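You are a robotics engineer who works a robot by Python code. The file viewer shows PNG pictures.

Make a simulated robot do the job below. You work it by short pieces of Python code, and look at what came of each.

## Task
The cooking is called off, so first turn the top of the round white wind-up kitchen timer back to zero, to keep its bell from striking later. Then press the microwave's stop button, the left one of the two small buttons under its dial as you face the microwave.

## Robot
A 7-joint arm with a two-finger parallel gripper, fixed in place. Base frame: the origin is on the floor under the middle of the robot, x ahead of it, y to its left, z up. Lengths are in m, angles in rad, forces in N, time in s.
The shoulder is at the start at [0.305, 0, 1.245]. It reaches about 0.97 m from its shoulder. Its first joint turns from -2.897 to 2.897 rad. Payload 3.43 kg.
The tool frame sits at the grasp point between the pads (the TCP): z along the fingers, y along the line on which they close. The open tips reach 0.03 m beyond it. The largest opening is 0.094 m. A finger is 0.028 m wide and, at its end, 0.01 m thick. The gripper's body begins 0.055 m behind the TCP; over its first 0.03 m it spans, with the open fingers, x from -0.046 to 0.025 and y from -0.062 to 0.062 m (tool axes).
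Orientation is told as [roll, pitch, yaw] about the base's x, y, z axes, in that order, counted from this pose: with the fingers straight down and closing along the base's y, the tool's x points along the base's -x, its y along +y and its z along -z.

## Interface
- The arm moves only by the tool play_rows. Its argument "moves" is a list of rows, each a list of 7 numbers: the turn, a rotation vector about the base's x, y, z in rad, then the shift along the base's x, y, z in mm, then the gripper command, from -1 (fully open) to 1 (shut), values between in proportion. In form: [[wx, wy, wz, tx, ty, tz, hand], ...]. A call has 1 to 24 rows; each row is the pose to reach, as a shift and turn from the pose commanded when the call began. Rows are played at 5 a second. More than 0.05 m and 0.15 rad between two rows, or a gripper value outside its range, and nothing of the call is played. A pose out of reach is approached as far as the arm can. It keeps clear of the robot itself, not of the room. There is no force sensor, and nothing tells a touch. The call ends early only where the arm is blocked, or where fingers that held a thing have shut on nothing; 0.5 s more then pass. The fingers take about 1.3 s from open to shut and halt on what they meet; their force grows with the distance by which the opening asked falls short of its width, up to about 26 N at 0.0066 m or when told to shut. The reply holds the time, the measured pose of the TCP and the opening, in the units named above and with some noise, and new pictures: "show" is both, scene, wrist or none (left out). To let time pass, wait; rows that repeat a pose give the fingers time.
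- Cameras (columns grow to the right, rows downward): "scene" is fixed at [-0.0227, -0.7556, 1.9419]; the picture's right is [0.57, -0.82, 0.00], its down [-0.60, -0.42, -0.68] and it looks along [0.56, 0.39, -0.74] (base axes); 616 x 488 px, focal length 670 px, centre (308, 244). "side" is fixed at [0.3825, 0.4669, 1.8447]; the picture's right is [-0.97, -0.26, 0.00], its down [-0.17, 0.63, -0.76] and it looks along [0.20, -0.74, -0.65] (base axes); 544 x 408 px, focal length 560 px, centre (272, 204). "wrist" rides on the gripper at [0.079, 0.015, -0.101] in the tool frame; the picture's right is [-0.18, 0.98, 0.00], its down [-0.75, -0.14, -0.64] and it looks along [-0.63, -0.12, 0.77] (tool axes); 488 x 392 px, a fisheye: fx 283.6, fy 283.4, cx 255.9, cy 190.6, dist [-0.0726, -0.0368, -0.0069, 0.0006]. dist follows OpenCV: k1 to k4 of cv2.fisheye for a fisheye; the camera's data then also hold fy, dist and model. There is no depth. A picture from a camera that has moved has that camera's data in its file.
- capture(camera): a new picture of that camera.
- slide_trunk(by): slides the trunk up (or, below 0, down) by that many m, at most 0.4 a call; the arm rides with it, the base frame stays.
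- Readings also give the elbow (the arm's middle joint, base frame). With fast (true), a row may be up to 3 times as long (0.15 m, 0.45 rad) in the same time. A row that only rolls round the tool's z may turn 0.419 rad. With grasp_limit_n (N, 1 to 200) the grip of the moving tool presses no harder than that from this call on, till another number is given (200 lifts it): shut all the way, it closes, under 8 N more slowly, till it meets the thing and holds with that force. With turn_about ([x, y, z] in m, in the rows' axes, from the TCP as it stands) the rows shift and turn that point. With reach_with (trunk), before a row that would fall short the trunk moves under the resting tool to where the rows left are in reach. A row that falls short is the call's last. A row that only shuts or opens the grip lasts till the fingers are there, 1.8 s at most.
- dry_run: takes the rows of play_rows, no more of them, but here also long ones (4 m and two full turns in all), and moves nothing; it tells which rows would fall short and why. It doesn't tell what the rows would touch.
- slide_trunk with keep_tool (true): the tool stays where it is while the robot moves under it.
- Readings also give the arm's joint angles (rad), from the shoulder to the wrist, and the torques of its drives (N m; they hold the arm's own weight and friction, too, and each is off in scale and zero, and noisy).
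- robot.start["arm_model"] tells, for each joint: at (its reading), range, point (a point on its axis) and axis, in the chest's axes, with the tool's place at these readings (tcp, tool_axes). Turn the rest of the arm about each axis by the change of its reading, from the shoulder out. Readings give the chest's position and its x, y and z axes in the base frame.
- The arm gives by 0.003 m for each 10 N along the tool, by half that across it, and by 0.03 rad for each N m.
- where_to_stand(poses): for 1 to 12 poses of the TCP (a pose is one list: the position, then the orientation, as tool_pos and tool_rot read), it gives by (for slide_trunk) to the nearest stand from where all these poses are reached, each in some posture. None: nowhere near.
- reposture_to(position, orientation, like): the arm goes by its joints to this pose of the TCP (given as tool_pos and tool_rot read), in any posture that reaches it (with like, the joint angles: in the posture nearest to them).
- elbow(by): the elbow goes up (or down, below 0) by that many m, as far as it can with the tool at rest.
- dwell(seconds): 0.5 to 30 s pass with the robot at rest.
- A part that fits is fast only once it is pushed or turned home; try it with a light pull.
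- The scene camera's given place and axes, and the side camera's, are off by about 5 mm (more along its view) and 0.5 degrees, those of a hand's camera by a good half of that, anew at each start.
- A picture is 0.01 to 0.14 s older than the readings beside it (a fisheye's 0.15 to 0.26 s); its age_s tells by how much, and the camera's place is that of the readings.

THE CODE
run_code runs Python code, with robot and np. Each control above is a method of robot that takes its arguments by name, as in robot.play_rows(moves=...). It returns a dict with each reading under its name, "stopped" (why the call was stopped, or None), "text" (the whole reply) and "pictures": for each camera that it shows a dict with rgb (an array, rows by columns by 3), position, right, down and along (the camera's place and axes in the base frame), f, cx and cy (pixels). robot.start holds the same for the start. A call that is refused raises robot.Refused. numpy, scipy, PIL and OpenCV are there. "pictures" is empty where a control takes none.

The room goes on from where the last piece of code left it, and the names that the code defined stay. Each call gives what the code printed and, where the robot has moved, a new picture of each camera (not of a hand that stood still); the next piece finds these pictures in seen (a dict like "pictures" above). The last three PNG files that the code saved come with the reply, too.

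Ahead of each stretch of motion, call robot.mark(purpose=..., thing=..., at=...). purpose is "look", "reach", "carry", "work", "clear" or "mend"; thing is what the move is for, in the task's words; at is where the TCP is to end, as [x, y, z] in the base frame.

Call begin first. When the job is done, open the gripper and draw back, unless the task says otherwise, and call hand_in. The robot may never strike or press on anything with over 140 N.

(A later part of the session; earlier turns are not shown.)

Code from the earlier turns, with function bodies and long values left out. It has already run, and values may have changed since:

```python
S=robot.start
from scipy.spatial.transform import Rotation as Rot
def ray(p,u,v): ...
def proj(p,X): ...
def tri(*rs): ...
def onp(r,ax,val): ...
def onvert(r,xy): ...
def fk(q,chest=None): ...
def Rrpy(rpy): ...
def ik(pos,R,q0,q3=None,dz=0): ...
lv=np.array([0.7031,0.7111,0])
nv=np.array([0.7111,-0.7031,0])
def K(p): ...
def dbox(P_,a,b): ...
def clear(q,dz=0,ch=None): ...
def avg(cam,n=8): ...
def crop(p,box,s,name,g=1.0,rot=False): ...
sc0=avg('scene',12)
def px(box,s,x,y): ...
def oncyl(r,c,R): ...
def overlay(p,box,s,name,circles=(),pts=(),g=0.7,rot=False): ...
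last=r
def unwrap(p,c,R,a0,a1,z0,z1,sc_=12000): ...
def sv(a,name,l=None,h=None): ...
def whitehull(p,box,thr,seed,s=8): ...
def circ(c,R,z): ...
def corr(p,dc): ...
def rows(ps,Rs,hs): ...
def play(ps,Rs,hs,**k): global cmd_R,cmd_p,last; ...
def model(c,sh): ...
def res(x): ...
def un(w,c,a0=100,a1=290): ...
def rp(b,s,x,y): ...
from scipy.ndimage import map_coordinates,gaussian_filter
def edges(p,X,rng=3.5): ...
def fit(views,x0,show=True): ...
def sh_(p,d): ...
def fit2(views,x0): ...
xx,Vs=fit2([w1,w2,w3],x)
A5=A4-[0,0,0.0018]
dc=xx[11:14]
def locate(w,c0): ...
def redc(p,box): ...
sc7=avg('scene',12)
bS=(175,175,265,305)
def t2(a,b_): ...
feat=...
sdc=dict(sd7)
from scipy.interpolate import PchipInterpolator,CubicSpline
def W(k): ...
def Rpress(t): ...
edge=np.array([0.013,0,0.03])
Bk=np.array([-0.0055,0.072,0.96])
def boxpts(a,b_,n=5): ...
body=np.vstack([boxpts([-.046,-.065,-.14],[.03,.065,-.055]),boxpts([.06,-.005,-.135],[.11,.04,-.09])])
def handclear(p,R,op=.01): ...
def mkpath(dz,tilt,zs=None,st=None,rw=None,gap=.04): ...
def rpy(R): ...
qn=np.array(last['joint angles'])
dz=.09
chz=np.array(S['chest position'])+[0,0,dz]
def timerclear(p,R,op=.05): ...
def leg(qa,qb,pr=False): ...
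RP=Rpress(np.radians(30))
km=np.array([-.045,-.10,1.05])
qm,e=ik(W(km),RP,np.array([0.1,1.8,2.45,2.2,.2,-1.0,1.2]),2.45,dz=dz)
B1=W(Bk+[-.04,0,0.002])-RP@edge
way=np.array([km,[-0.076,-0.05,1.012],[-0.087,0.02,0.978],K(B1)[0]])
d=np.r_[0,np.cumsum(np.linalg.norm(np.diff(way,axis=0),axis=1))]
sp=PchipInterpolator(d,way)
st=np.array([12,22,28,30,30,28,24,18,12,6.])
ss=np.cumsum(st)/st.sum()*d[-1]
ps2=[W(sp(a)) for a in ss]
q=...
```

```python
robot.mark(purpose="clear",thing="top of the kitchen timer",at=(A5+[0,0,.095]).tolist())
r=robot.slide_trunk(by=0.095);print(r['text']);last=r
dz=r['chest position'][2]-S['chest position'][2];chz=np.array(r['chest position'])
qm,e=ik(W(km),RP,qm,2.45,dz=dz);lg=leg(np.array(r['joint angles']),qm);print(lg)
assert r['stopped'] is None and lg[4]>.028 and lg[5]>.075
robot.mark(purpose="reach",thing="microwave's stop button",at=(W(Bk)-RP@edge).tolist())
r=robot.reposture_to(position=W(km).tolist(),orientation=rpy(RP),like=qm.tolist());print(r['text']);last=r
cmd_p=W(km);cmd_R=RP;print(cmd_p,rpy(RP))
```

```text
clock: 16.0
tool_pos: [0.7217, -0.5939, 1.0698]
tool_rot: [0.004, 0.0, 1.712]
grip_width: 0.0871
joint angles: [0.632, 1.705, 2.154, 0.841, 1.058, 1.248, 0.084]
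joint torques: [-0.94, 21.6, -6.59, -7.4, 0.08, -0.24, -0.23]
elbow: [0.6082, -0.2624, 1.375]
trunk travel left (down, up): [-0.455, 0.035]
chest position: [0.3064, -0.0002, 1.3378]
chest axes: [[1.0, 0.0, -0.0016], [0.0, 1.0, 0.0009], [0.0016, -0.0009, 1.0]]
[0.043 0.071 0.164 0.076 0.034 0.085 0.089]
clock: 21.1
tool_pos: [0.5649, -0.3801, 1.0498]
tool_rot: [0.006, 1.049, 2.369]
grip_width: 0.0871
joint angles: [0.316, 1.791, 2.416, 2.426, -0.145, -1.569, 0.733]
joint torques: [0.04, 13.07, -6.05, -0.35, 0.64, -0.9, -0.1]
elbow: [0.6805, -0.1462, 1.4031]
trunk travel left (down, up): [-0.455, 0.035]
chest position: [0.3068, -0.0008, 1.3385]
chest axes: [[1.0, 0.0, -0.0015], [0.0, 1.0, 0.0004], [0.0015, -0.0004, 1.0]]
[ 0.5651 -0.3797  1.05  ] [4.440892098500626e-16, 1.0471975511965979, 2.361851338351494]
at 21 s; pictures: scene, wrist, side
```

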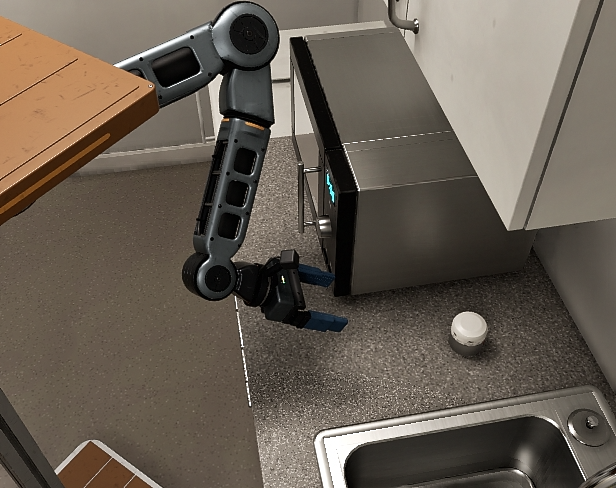

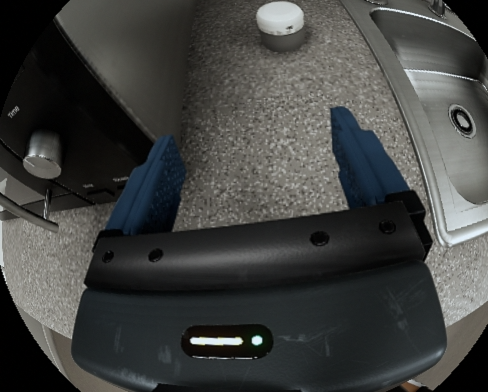

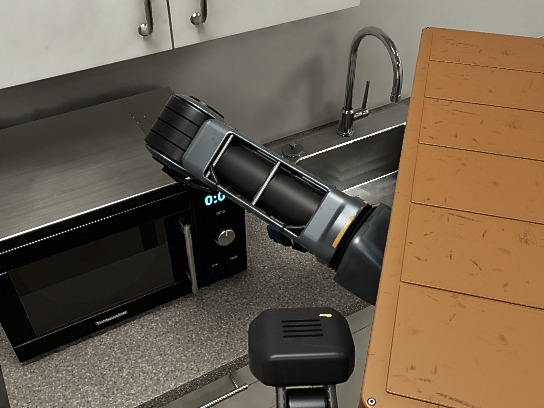

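```python
w9=avg('wrist',16)
F={k:tri(ray(sc7,*a),ray(sdc,*b_))[0] for k,(a,b_) in feat.items()}
b9=(0,110,160,240)
overlay(corr(w9,dc),b9,8,'a.png',pts=list(F.values()),g=.45)
hs2=[-.6,-.3,0,.3,.6,.9,1,1,1,1]
print(robot.dry_run(moves=rows(ps2+[W(Bk+[.005,0,0])-RP@edge],[RP]*11,hs2+[1]))['text'])
```

```text
clock None
every row is in reach
at 21 s; pictures: scene, wrist, side, a.png
```

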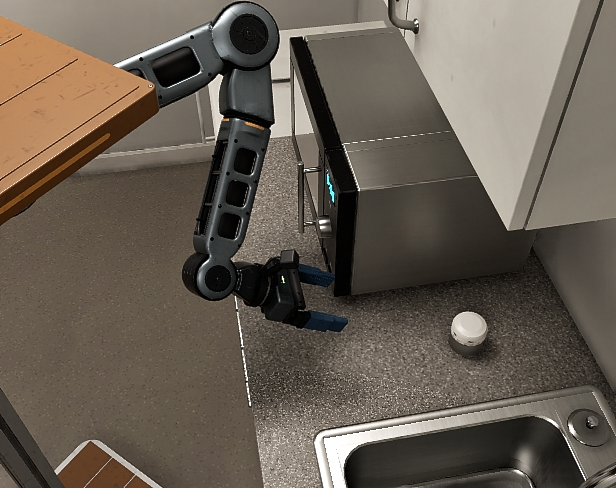

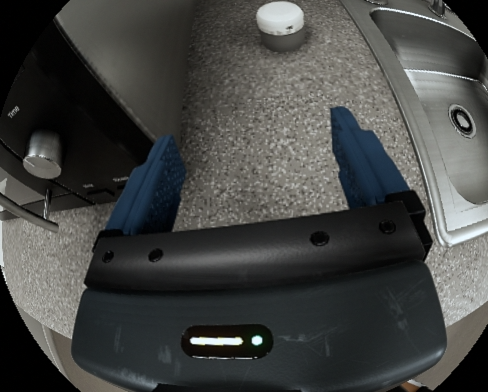

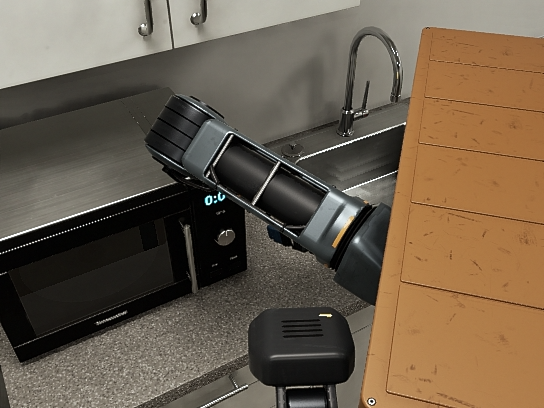

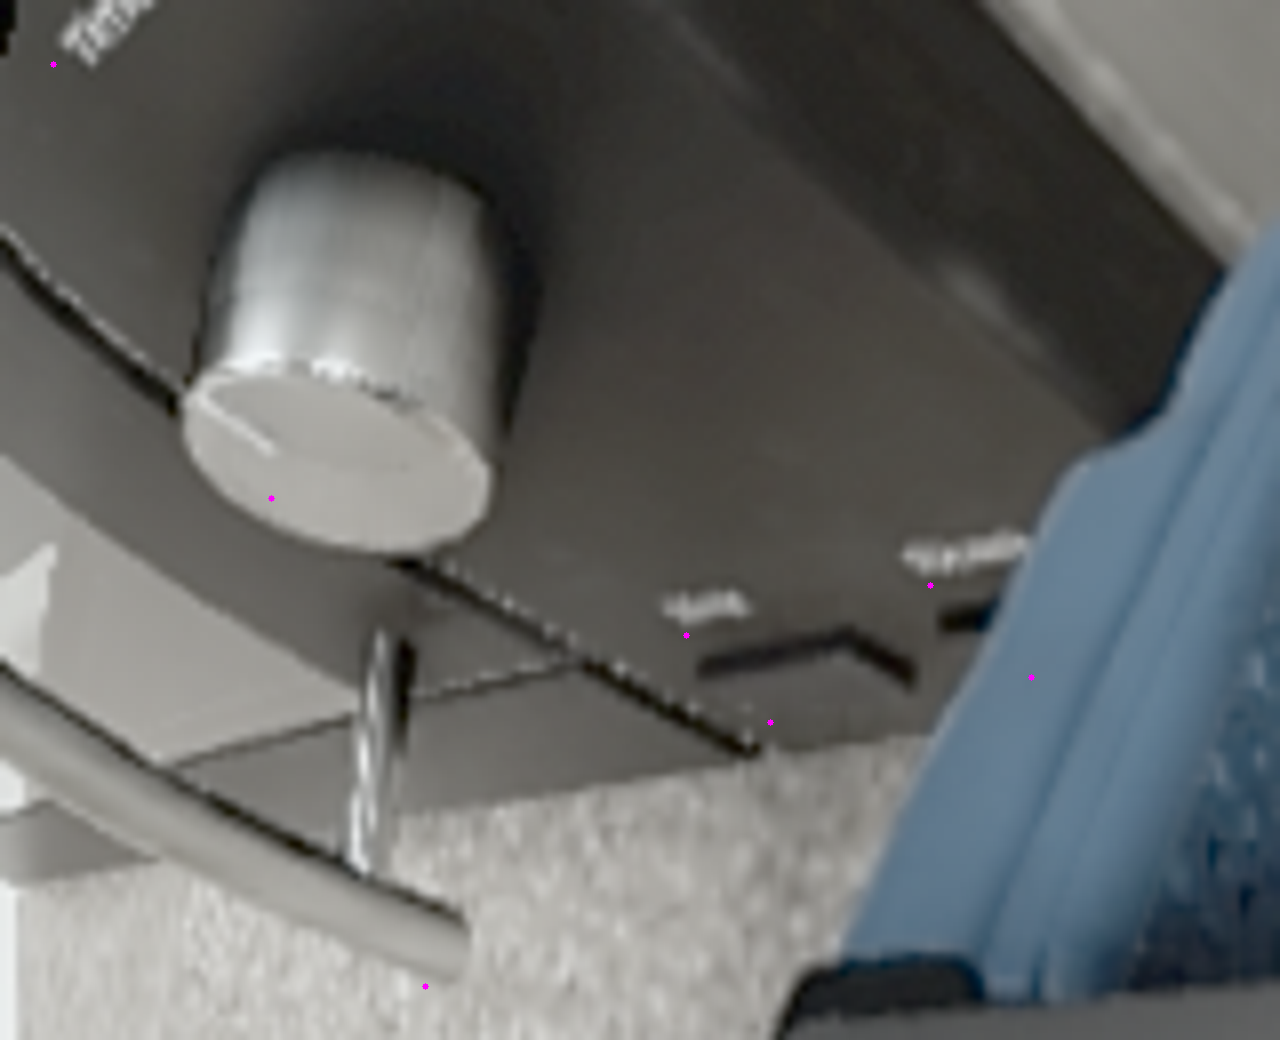

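```python
play(ps2,[RP]*10,hs2)
w10=avg('wrist',20);sc10=avg('scene',16);sd10=avg('side',16)
print(cmd_p)
b10=(130,0,370,180)
overlay(corr(w10,dc),b10,5,'a.png',pts=list(F.values())+[cmd_p+RP@np.array([.013,y,.03]) for y in(-.01,0,.01)],g=.45)
bC2=(270,215,350,305)
overlay(sc10,bC2,12,'b.png',pts=[F['stop']]+[cmd_p+RP@np.array([a,y,.03]) for y in(-.01,.01) for a in(-.013,.013)],g=.5)
overlay(sdc,bS,8,'c.png',pts=[],g=.45)
sd10['cx']+=4.7;sd10['cy']-=1
overlay(sd10,(180,220,280,320),10,'c.png',pts=[F['stop']]+[cmd_p+RP@np.array([a,y,.03]) for y in(-.01,.01) for a in(-.013,.013)],g=.45)
```

```text
clock: 23.6
tool_pos: [0.6624, -0.2334, 0.9657]
tool_rot: [0.004, 1.044, 2.365]
grip_width: 0.047
joint angles: [-0.506, 1.44, 2.442, 2.344, 0.379, -1.131, 1.262]
joint torques: [0.62, 11.35, -6.37, 1.66, 0.78, -0.61, -0.27]
elbow: [0.6631, 0.1698, 1.2588]
joints allow a turn about the tool's z of: [1.92, -0.698]
trunk travel left (down, up): [-0.455, 0.035]
chest position: [0.3065, 0.0005, 1.3376]
chest axes: [[1.0, 0.0001, -0.0015], [-0.0001, 1.0, -0.0003], [0.0015, 0.0003, 1.0]]
stopped None clear (np.float64(0.197), np.float64(0.473), array([0.6629, 0.1706, 1.2568]))
clock None
clock None
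clock None
[ 0.6626 -0.2342  0.9657]
at 25 s; pictures: scene, wrist, side, a.png, b.png, c.png
```

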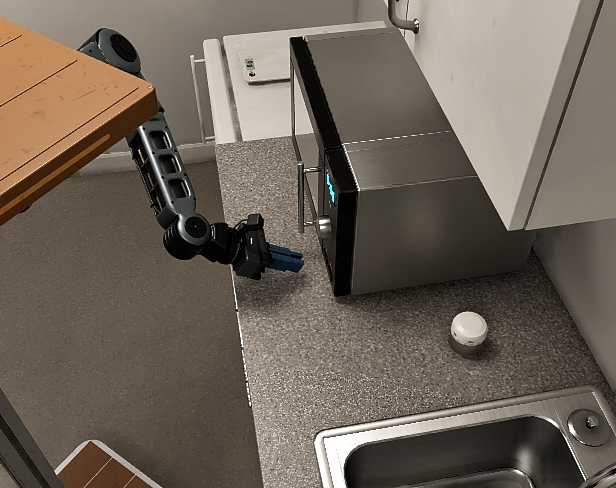

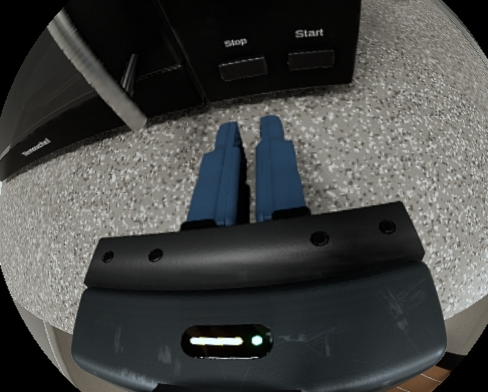

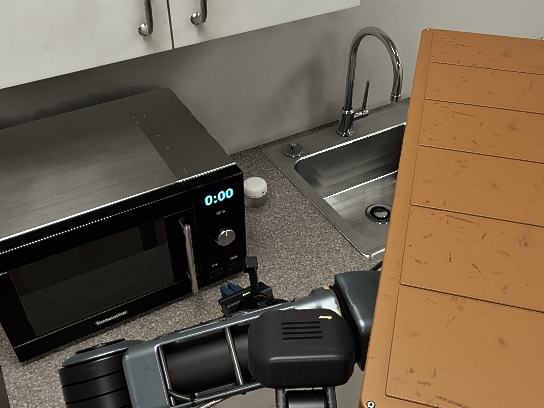

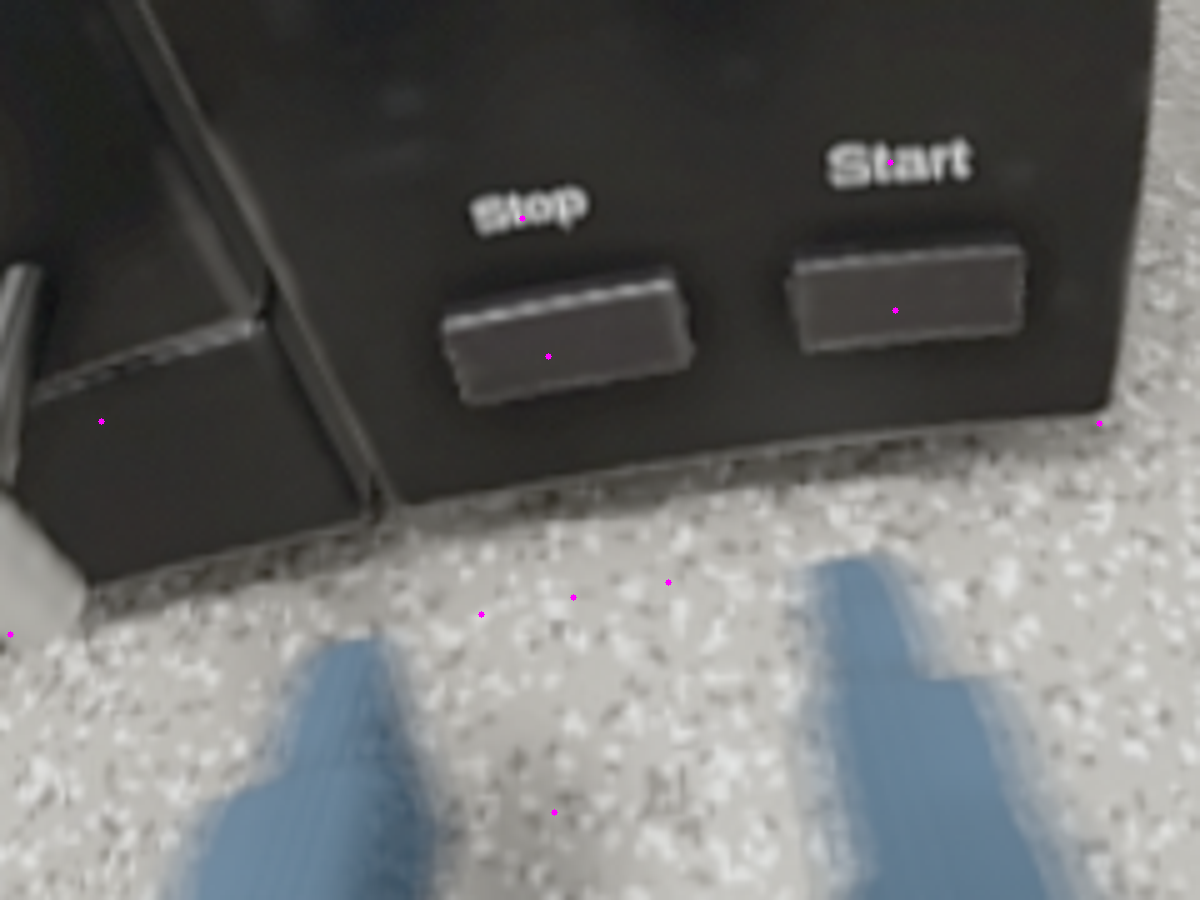

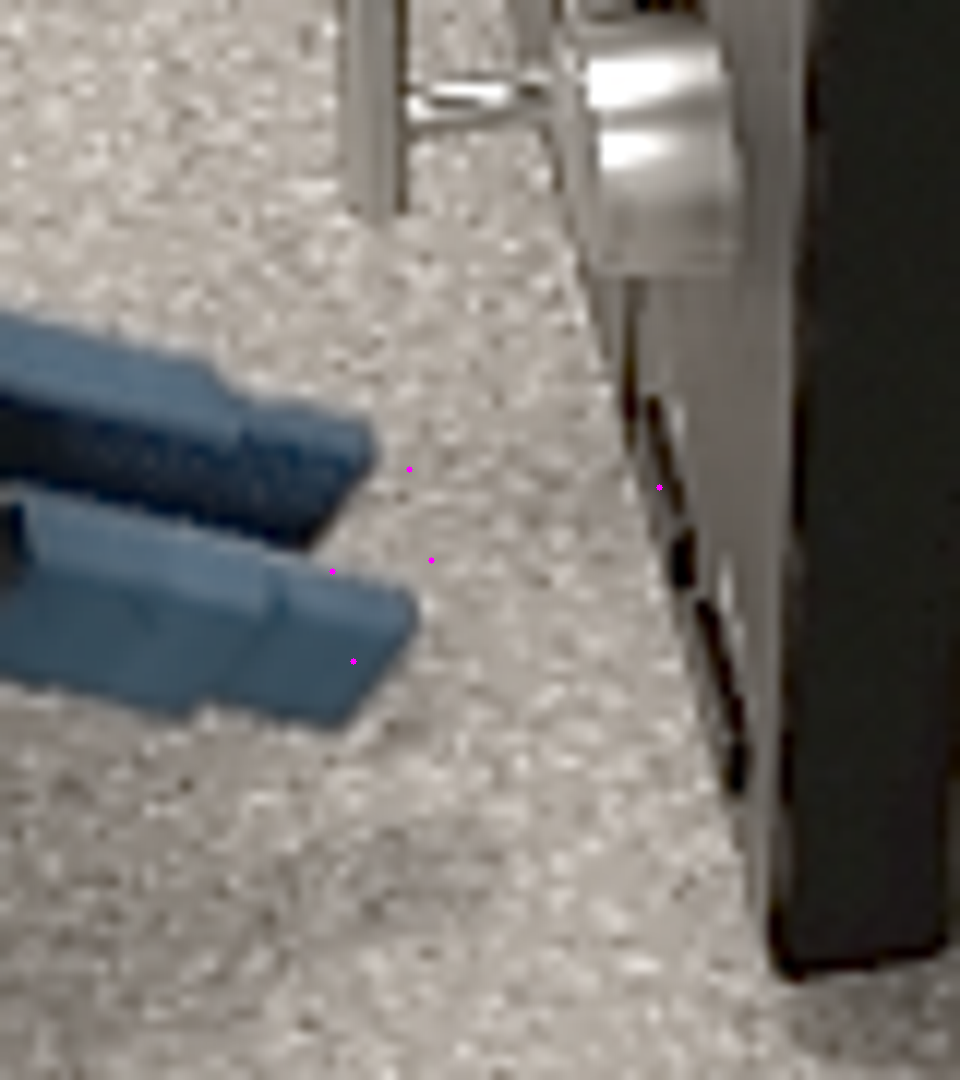

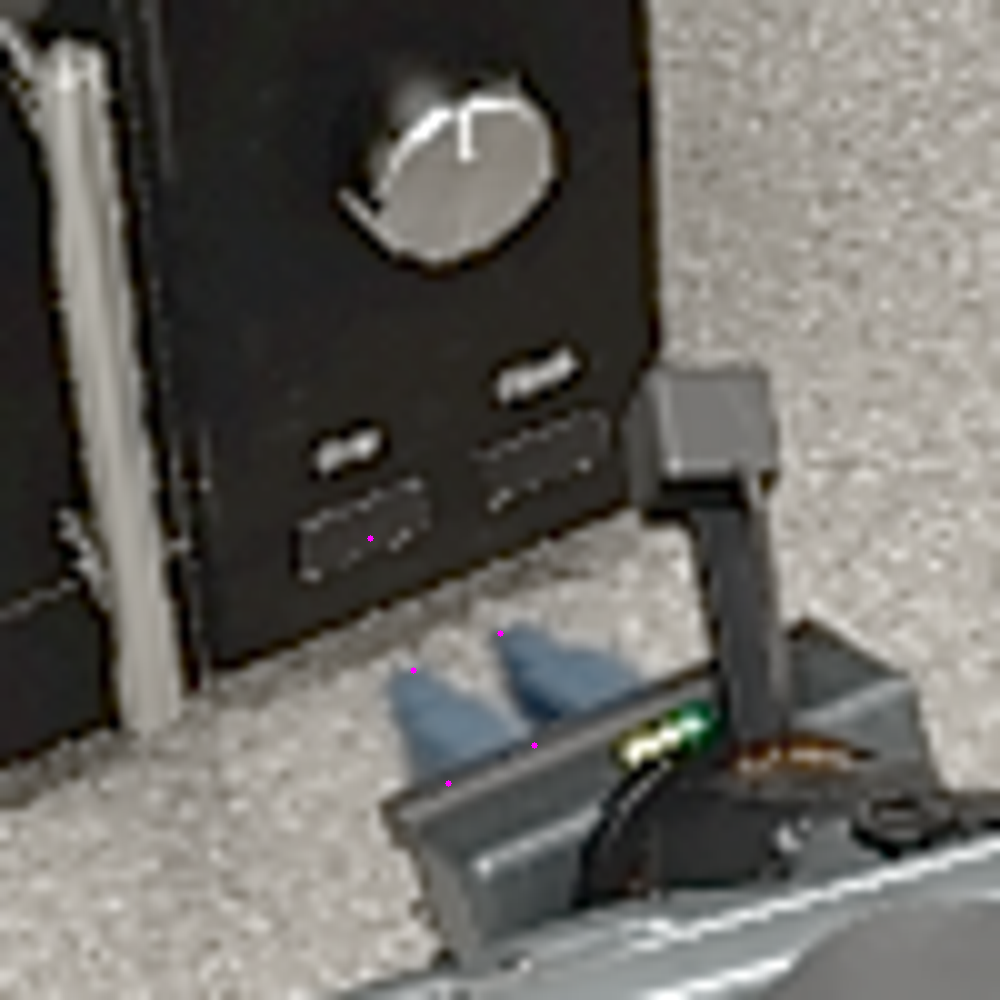

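```python
w11=avg('wrist',16);sc11=avg('scene',16);sd11=avg('side',16);sd11['cx']+=4.7;sd11['cy']-=1
tp=[cmd_p+RP@np.array([a,y,.03]) for y in(-.01,0,.01) for a in(-.013,.013)]
b11=(180,30,320,150)
overlay(corr(w11,dc),b11,8,'a.png',pts=tp,g=.45)
bC3=(280,235,340,295);bS3=(195,250,255,310)
overlay(sc11,bC3,16,'b.png',pts=tp,g=.5)
overlay(sd11,bS3,16,'c.png',pts=tp,g=.45)
```

```text
clock None
clock None
clock None
at 25 s; pictures: a.png, b.png, c.png
```

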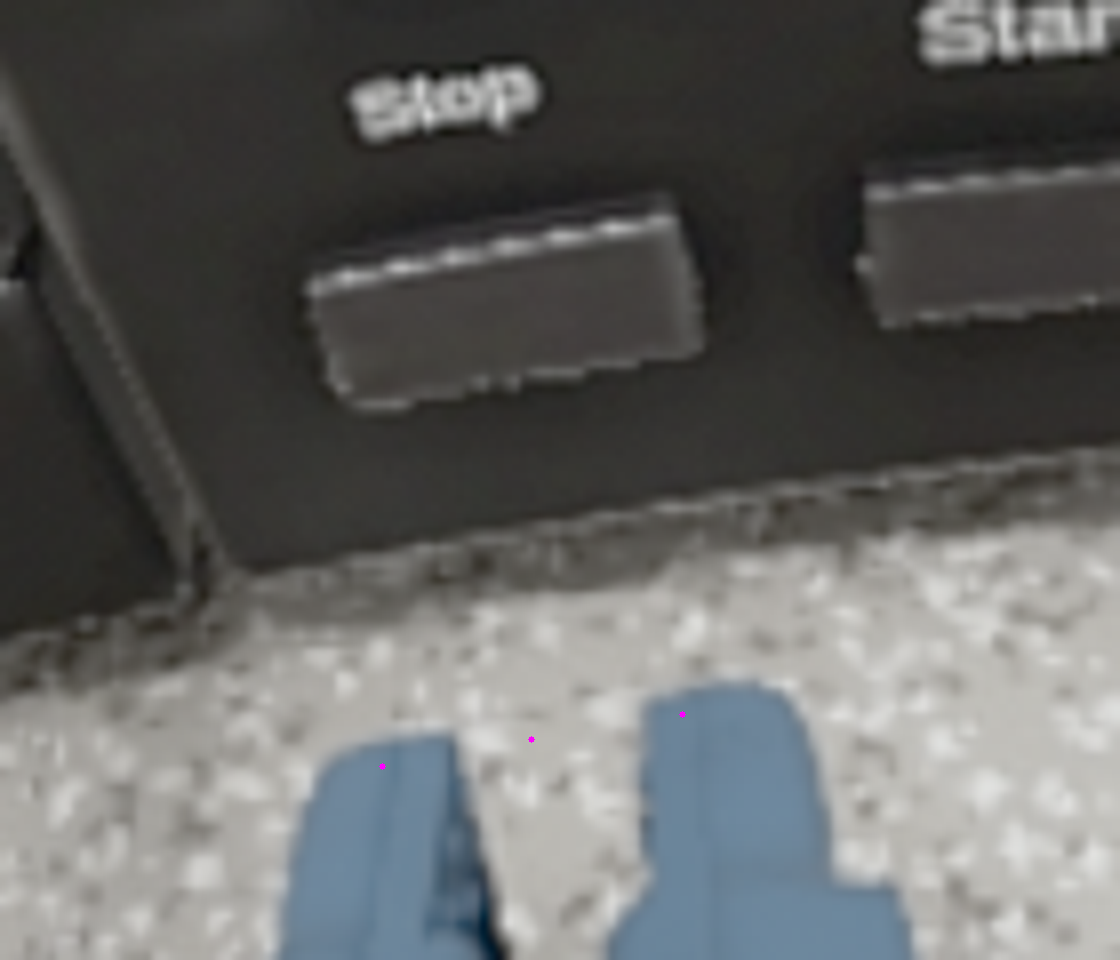

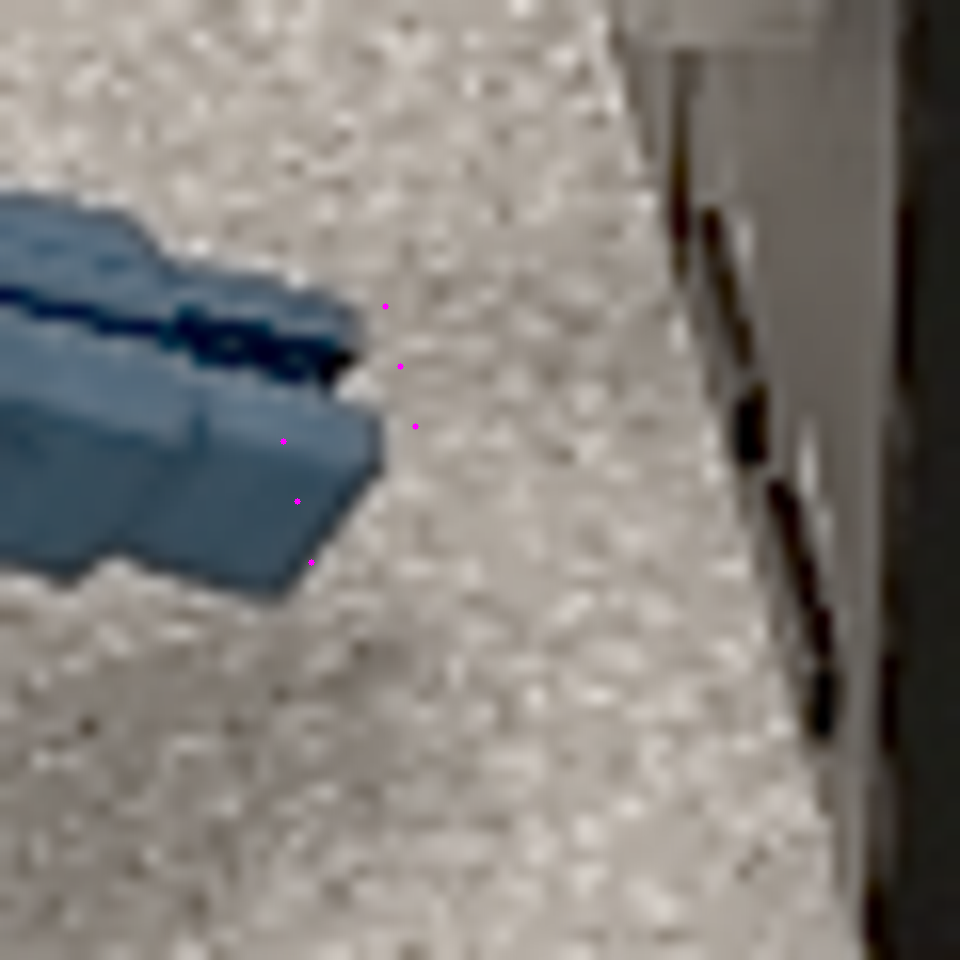

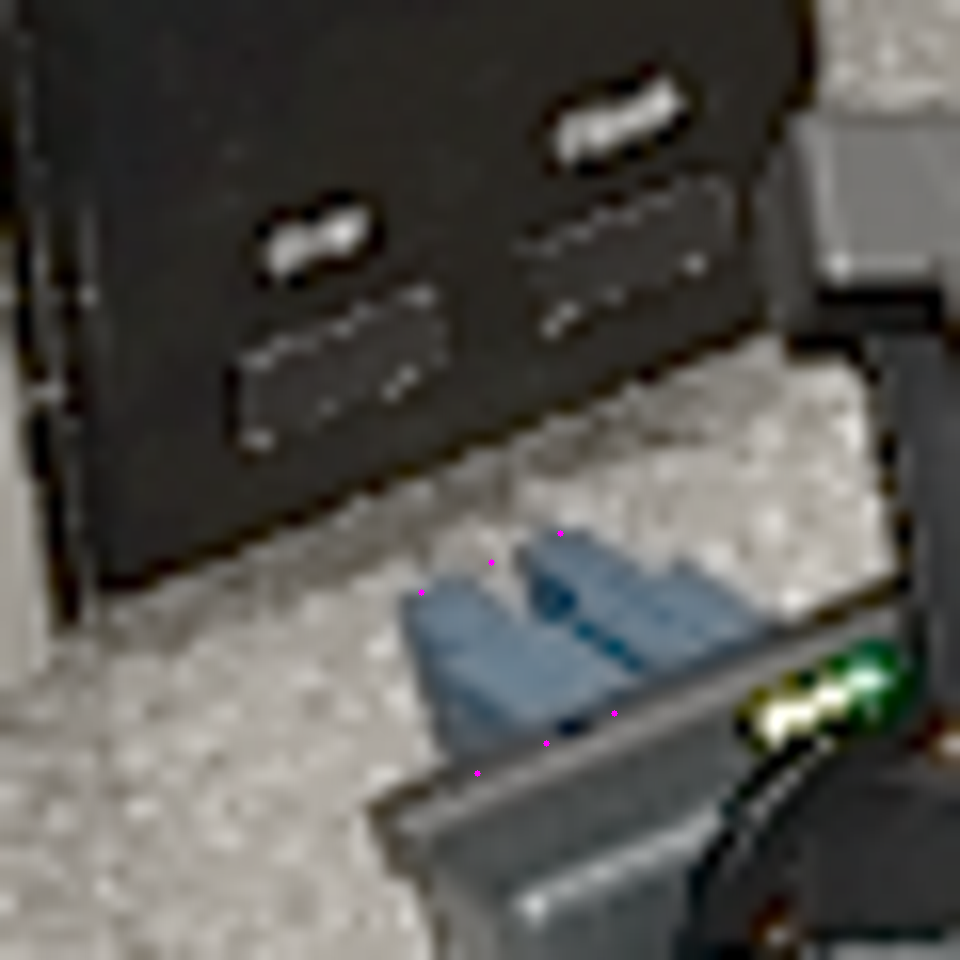

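```python
E0=cmd_p+RP@edge
obs=[(corr(w11,dc),px(b11,8,553,718),px(b11,8,511,317)),(sc11,px(bC3,16,368,392),px(bC3,16,716,335)),(sd11,px(bS3,16,488,562),px(bS3,16,340,366))]
rs=[];cams=[]
for p,ut,ub in obs:
    o,d_=ray(p,*ut);off=(E0-o)-((E0-o)@d_)*d_;pc=sh_(p,off);cams.append(pc);rs.append(ray(pc,*ub))
Bw,e=tri(*rs);print(Bw,K(Bw),e,'shift',K(Bw)-K(E0))
print([K(tri(rs[i],rs[j])[0])[0] for i,j in((0,1),(1,2))])
def onn(r,n_): o,d_=r;return K(o+d_*(n_-K(o)[0,0])/(d_@nv))[0]
print([onn(ray(cams[0],*px(b11,8,*u)),K(Bw)[0,0]) for u in((313,285),(675,215),(703,350),(352,410))])
ztop=onn(ray(cams[0],*px(b11,8,675,215)),K(Bw)[0,0])[2]
print('back of top face',K(onp(ray(cams[0],*px(b11,8,668,190)),2,ztop)))
print('w9',K(tri(rs[0],ray(corr(w9,dc),*px(b9,8,805,690)))[0]))
```

```text
[ 0.7169 -0.2862  0.9599] [[-0.0028  0.0732  0.9599]] [0.001531924333180393, 0.0017721710972708926, 0.000293551466141695] shift [[ 0.0427  0.0012 -0.0021]]
[array([-0.0026,  0.0735,  0.9597]), array([-0.0025,  0.0735,  0.9608])]
[array([-0.0028,  0.0864,  0.9661]), array([-0.0028,  0.0585,  0.9662]), array([-0.0028,  0.0584,  0.9503]), array([-0.0028,  0.0871,  0.9509])]
back of top face [[0.0004 0.0586 0.9662]]
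w9 [[0.0014 0.0729 0.9533]]
at 25 s; pictures: none, as the robot has not moved
```

```python
Bk=np.array([-0.0026,0.0728,0.959])
tcp=lambda dn,dz_=0:W(Bk+[dn,0,dz_])-RP@edge
robot.mark(purpose="work",thing="microwave's stop button",at=tcp(.005).tolist())
tq0=np.array(last['joint torques'])
play([tcp(-.033,.002),tcp(-.021,.001),tcp(-.011),tcp(-.004),tcp(0),tcp(.003),tcp(.005)],[RP]*7,[1]*7,grasp_limit_n=200)
print('lag',K(last['tool_pos'])-K(cmd_p))
def force(r,tq0):
    q=np.array(r['joint angles']);f=lambda q:(lambda p,R:p[-1]+R@edge)(*fk(q,r['chest position']))
    J=np.stack([(f(q+1e-5*np.eye(7)[i])-f(q))/1e-5 for i in range(7)],1)
    Fv=np.linalg.lstsq(J.T,np.array(r['joint torques'])-tq0,rcond=None)[0];return Fv@nv,Fv@lv,Fv[2]
print(force(last,tq0))
w12=avg('wrist',16);sc12=avg('scene',16);sd12=avg('side',16)
crop(w12,(180,70,360,170),7,'a.png',.45);crop(sc12,bC3,16,'b.png',.5);crop(sd12,bS,8,'c.png',.45)
```

```text
clock: 27.2
tool_pos: [0.6941, -0.2638, 0.9628]
tool_rot: [0.009, 1.042, 2.367]
grip_width: 0.0002
joint angles: [-0.44, 1.445, 2.374, 2.244, 0.302, -1.07, 1.25]
joint torques: [2.61, 13.66, -11.6, -0.84, 2.11, -0.75, -0.13]
elbow: [0.6749, 0.1446, 1.2594]
joints allow a turn about the tool's z of: [2.094, -6.283]
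trunk travel left (down, up): [-0.455, 0.035]
chest position: [0.3062, 0.001, 1.3377]
chest axes: [[1.0, 0.0, -0.0013], [0.0, 1.0, -0.0006], [0.0013, 0.0006, 1.0]]
stopped None clear (np.float64(0.153), np.float64(0.443), array([0.6744, 0.1456, 1.2606]))
lag [[-0.0046  0.0003  0.0001]]
(np.float64(13.428291711246722), np.float64(-1.0773802074056817), np.float64(1.717268995265603))
clock None
clock None
clock None
at 27 s; pictures: scene, wrist, side, a.png, b.png, c.png
```

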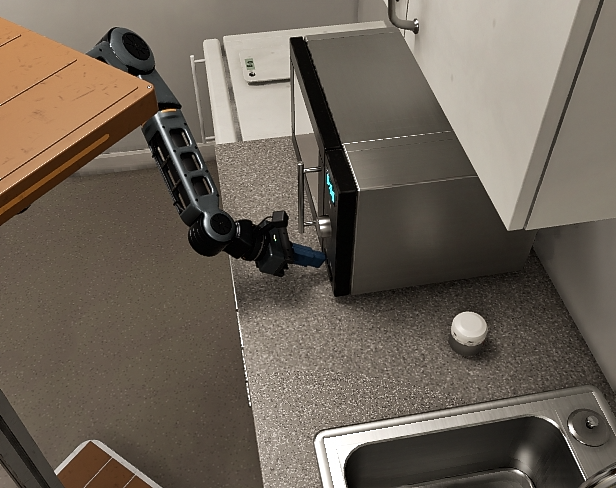

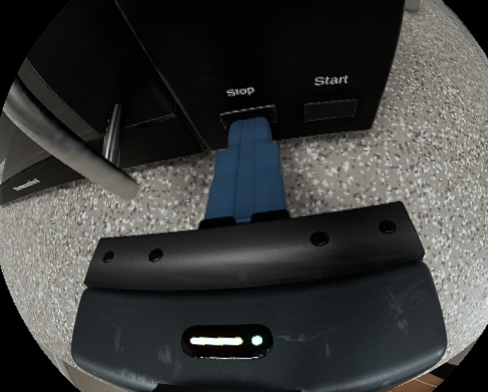

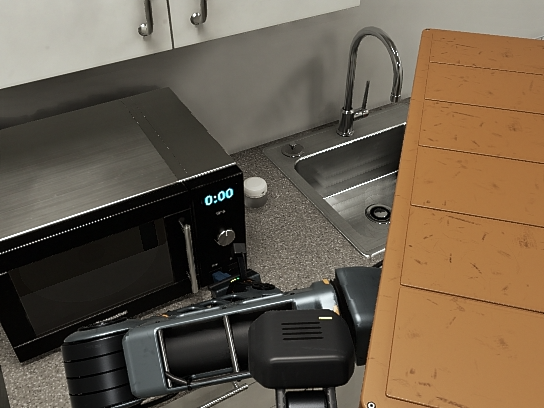

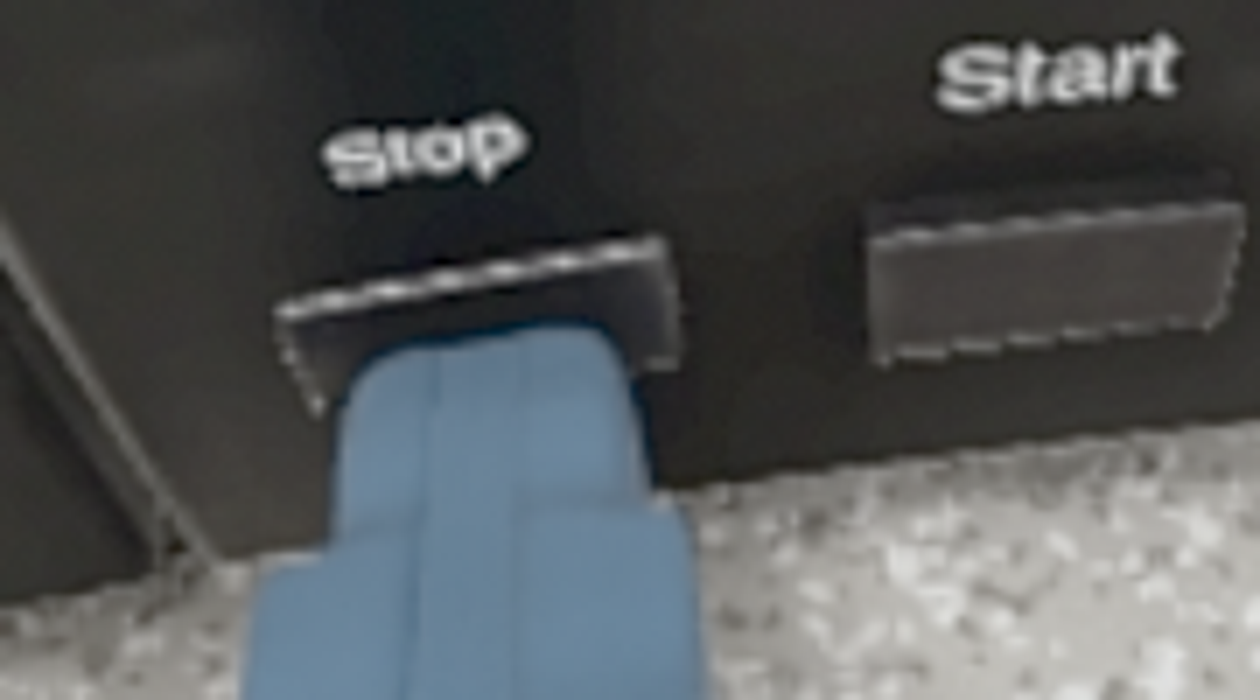

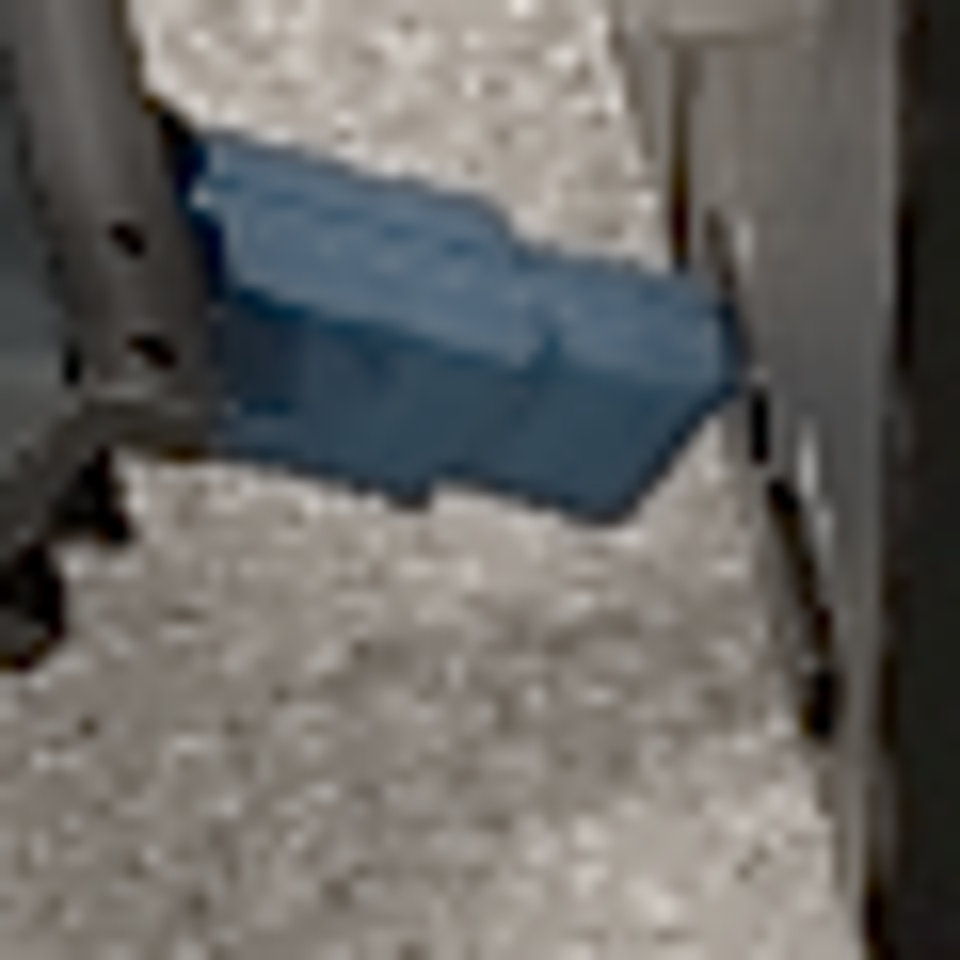

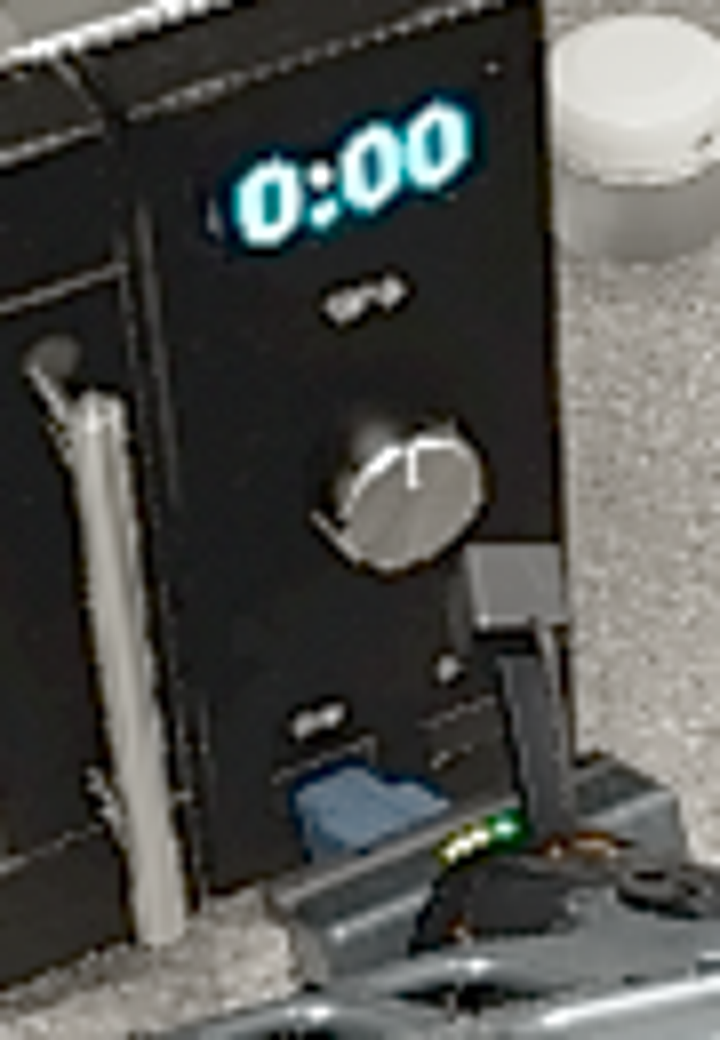

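```python
b12=(180,70,360,170)
def topedge(p,box,s,pts,z=.9662):
    g=gaussian_filter(np.array(p['rgb'],float).mean(2),(.4,1.5));out=[]
    for (a,b_) in pts:
        ns=[]
        for t in np.linspace(.1,.9,15):
            u,v=px(box,s,*(np.array(a)*(1-t)+np.array(b_)*t));vs=v+np.arange(-2.5,2.5,.05)
            v=vs[map_coordinates(g,[vs,u+0*vs],order=3).argmax()];ns.append(K(onp(ray(corr(p,dc),u,v),2,z))[0,0])
        out.append(np.mean(ns))
    return np.round(np.array(out)*1000,2)
print('before',topedge(w10,b10,5,[((445,325),(672,283)),((795,268),(1020,250))]))
print('now',topedge(w12,b12,7,[((280,313),(665,246)),((872,243),(1240,208))]))
```

```text
before [-3.11 -3.59]
now [-0.04 -2.46]
at 27 s; pictures: none, as the robot has not moved
```

```python
pr=[tcp(-.006),tcp(-.026,.001),tcp(-.05,.003),tcp(-.07,.006),tcp(-.084,.009),tcp(-.093,.011),tcp(-.098,.012),tcp(-.10,.0125)]
hr=[1,1,-1,-1,-1,-1,-1,-1]
t=robot.dry_run(moves=rows(pr,[RP]*8,hr))['text'];print(t)
assert 'every row' in t
robot.mark(purpose="clear",thing="microwave's stop button",at=pr[-1].tolist())
play(pr,[RP]*8,hr)
```

```text
every row is in reach
clock: 29.1
tool_pos: [0.6235, -0.1939, 0.9759]
tool_rot: [0.006, 1.043, 2.365]
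grip_width: 0.0938
joint angles: [-0.654, 1.414, 2.522, 2.464, 0.478, -1.152, 1.342]
joint torques: [-0.16, 11.82, -5.62, 2.86, 0.87, -0.44, -0.05]
elbow: [0.6301, 0.2196, 1.2438]
joints allow a turn about the tool's z of: [1.745, -0.175]
trunk travel left (down, up): [-0.455, 0.035]
chest position: [0.3076, -0.0006, 1.3387]
chest axes: [[1.0, 0.0, -0.0014], [0.0, 1.0, -0.0004], [0.0014, 0.0004, 1.0]]
stopped None clear (np.float64(0.252), np.float64(0.51), array([0.6315, 0.2209, 1.2457]))
at 29 s; pictures: scene, wrist, side
```

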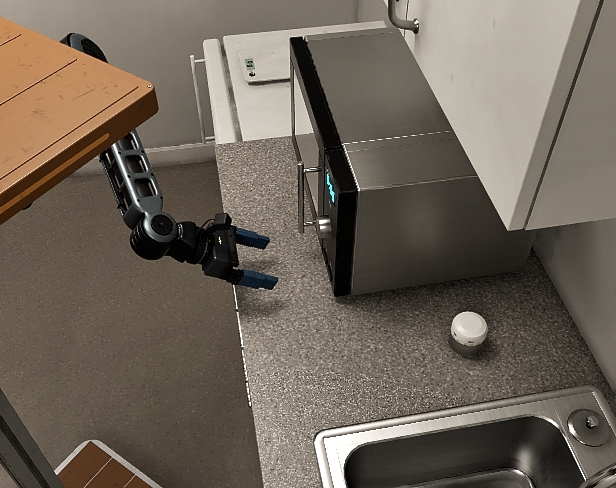

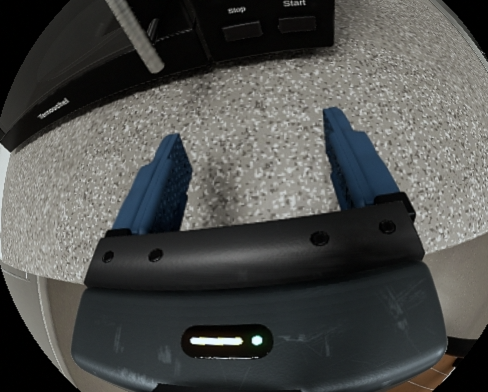

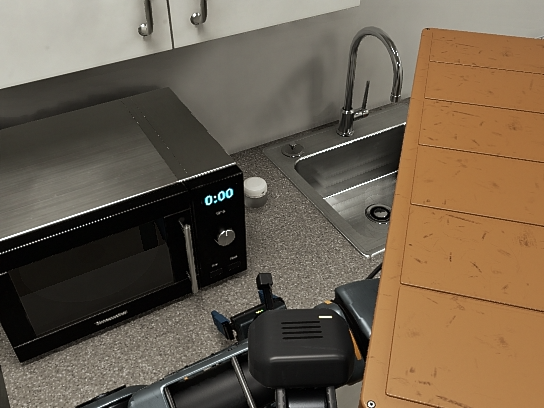

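```python
scE=avg('scene',16);wE=avg('wrist',10)
a=np.hstack([sc0['rgb'][303:363,440:500],scE['rgb'][303:363,440:500]])
crop(dict(rgb=a),(0,0,120,60),11,'a.png',.7)
crop(wE,(190,0,350,80),7,'b.png',.45)
cs=xx[:3]+xx[8:11]
im=np.vstack([un(sc0,cs),un(scE,cs)])
for a in range(100,290,10): im[:,int((a-100)/190*(im.shape[1]-1))][::8]=[0,1,0]
sv(im,'c.png',0,1)
```

```text
clock None
clock None
at 29 s; pictures: a.png, b.png, c.png
```

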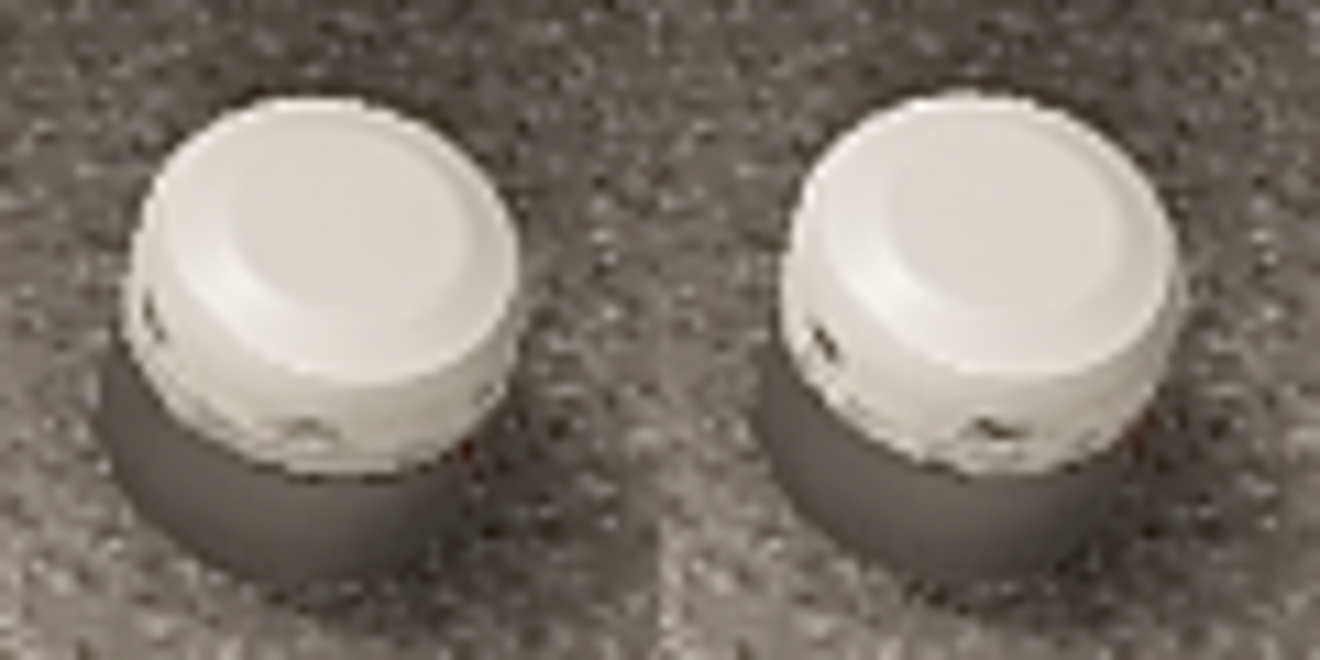

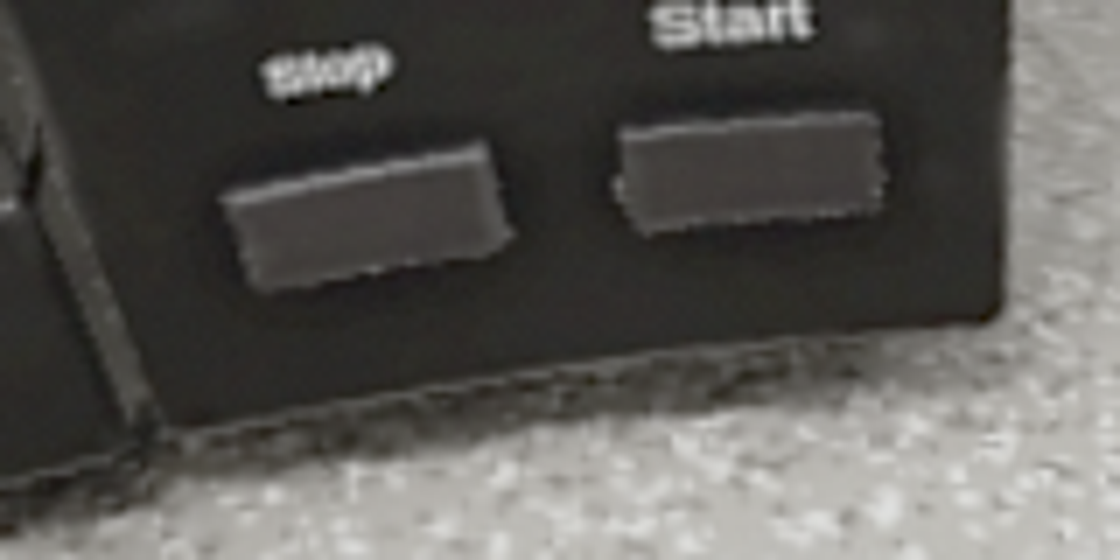

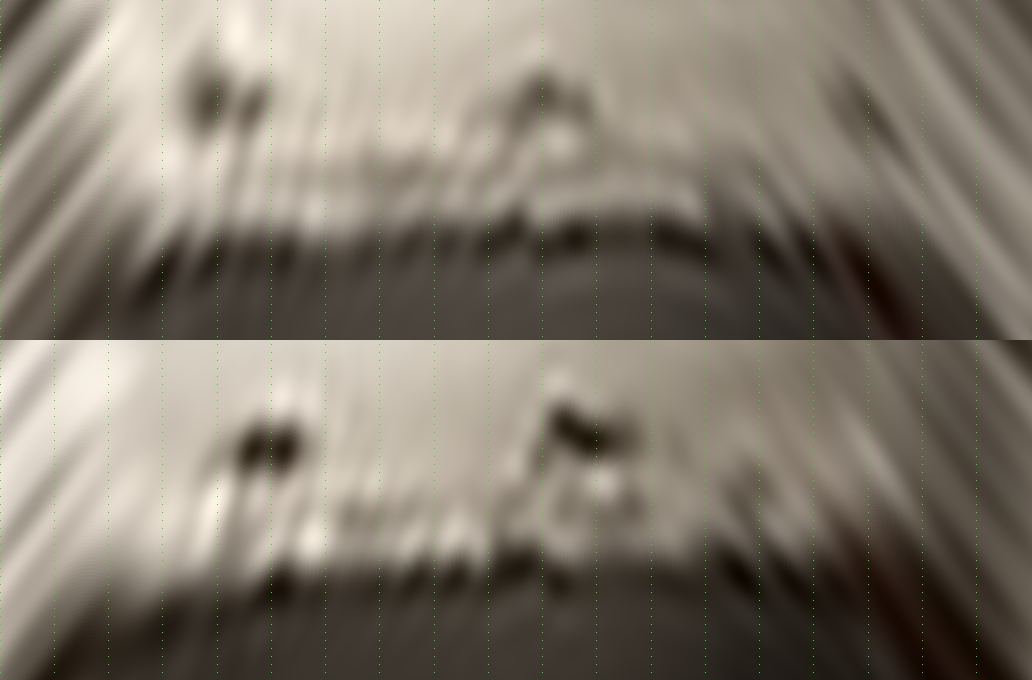

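Request:
hand_in()

```text
Handed in.
```

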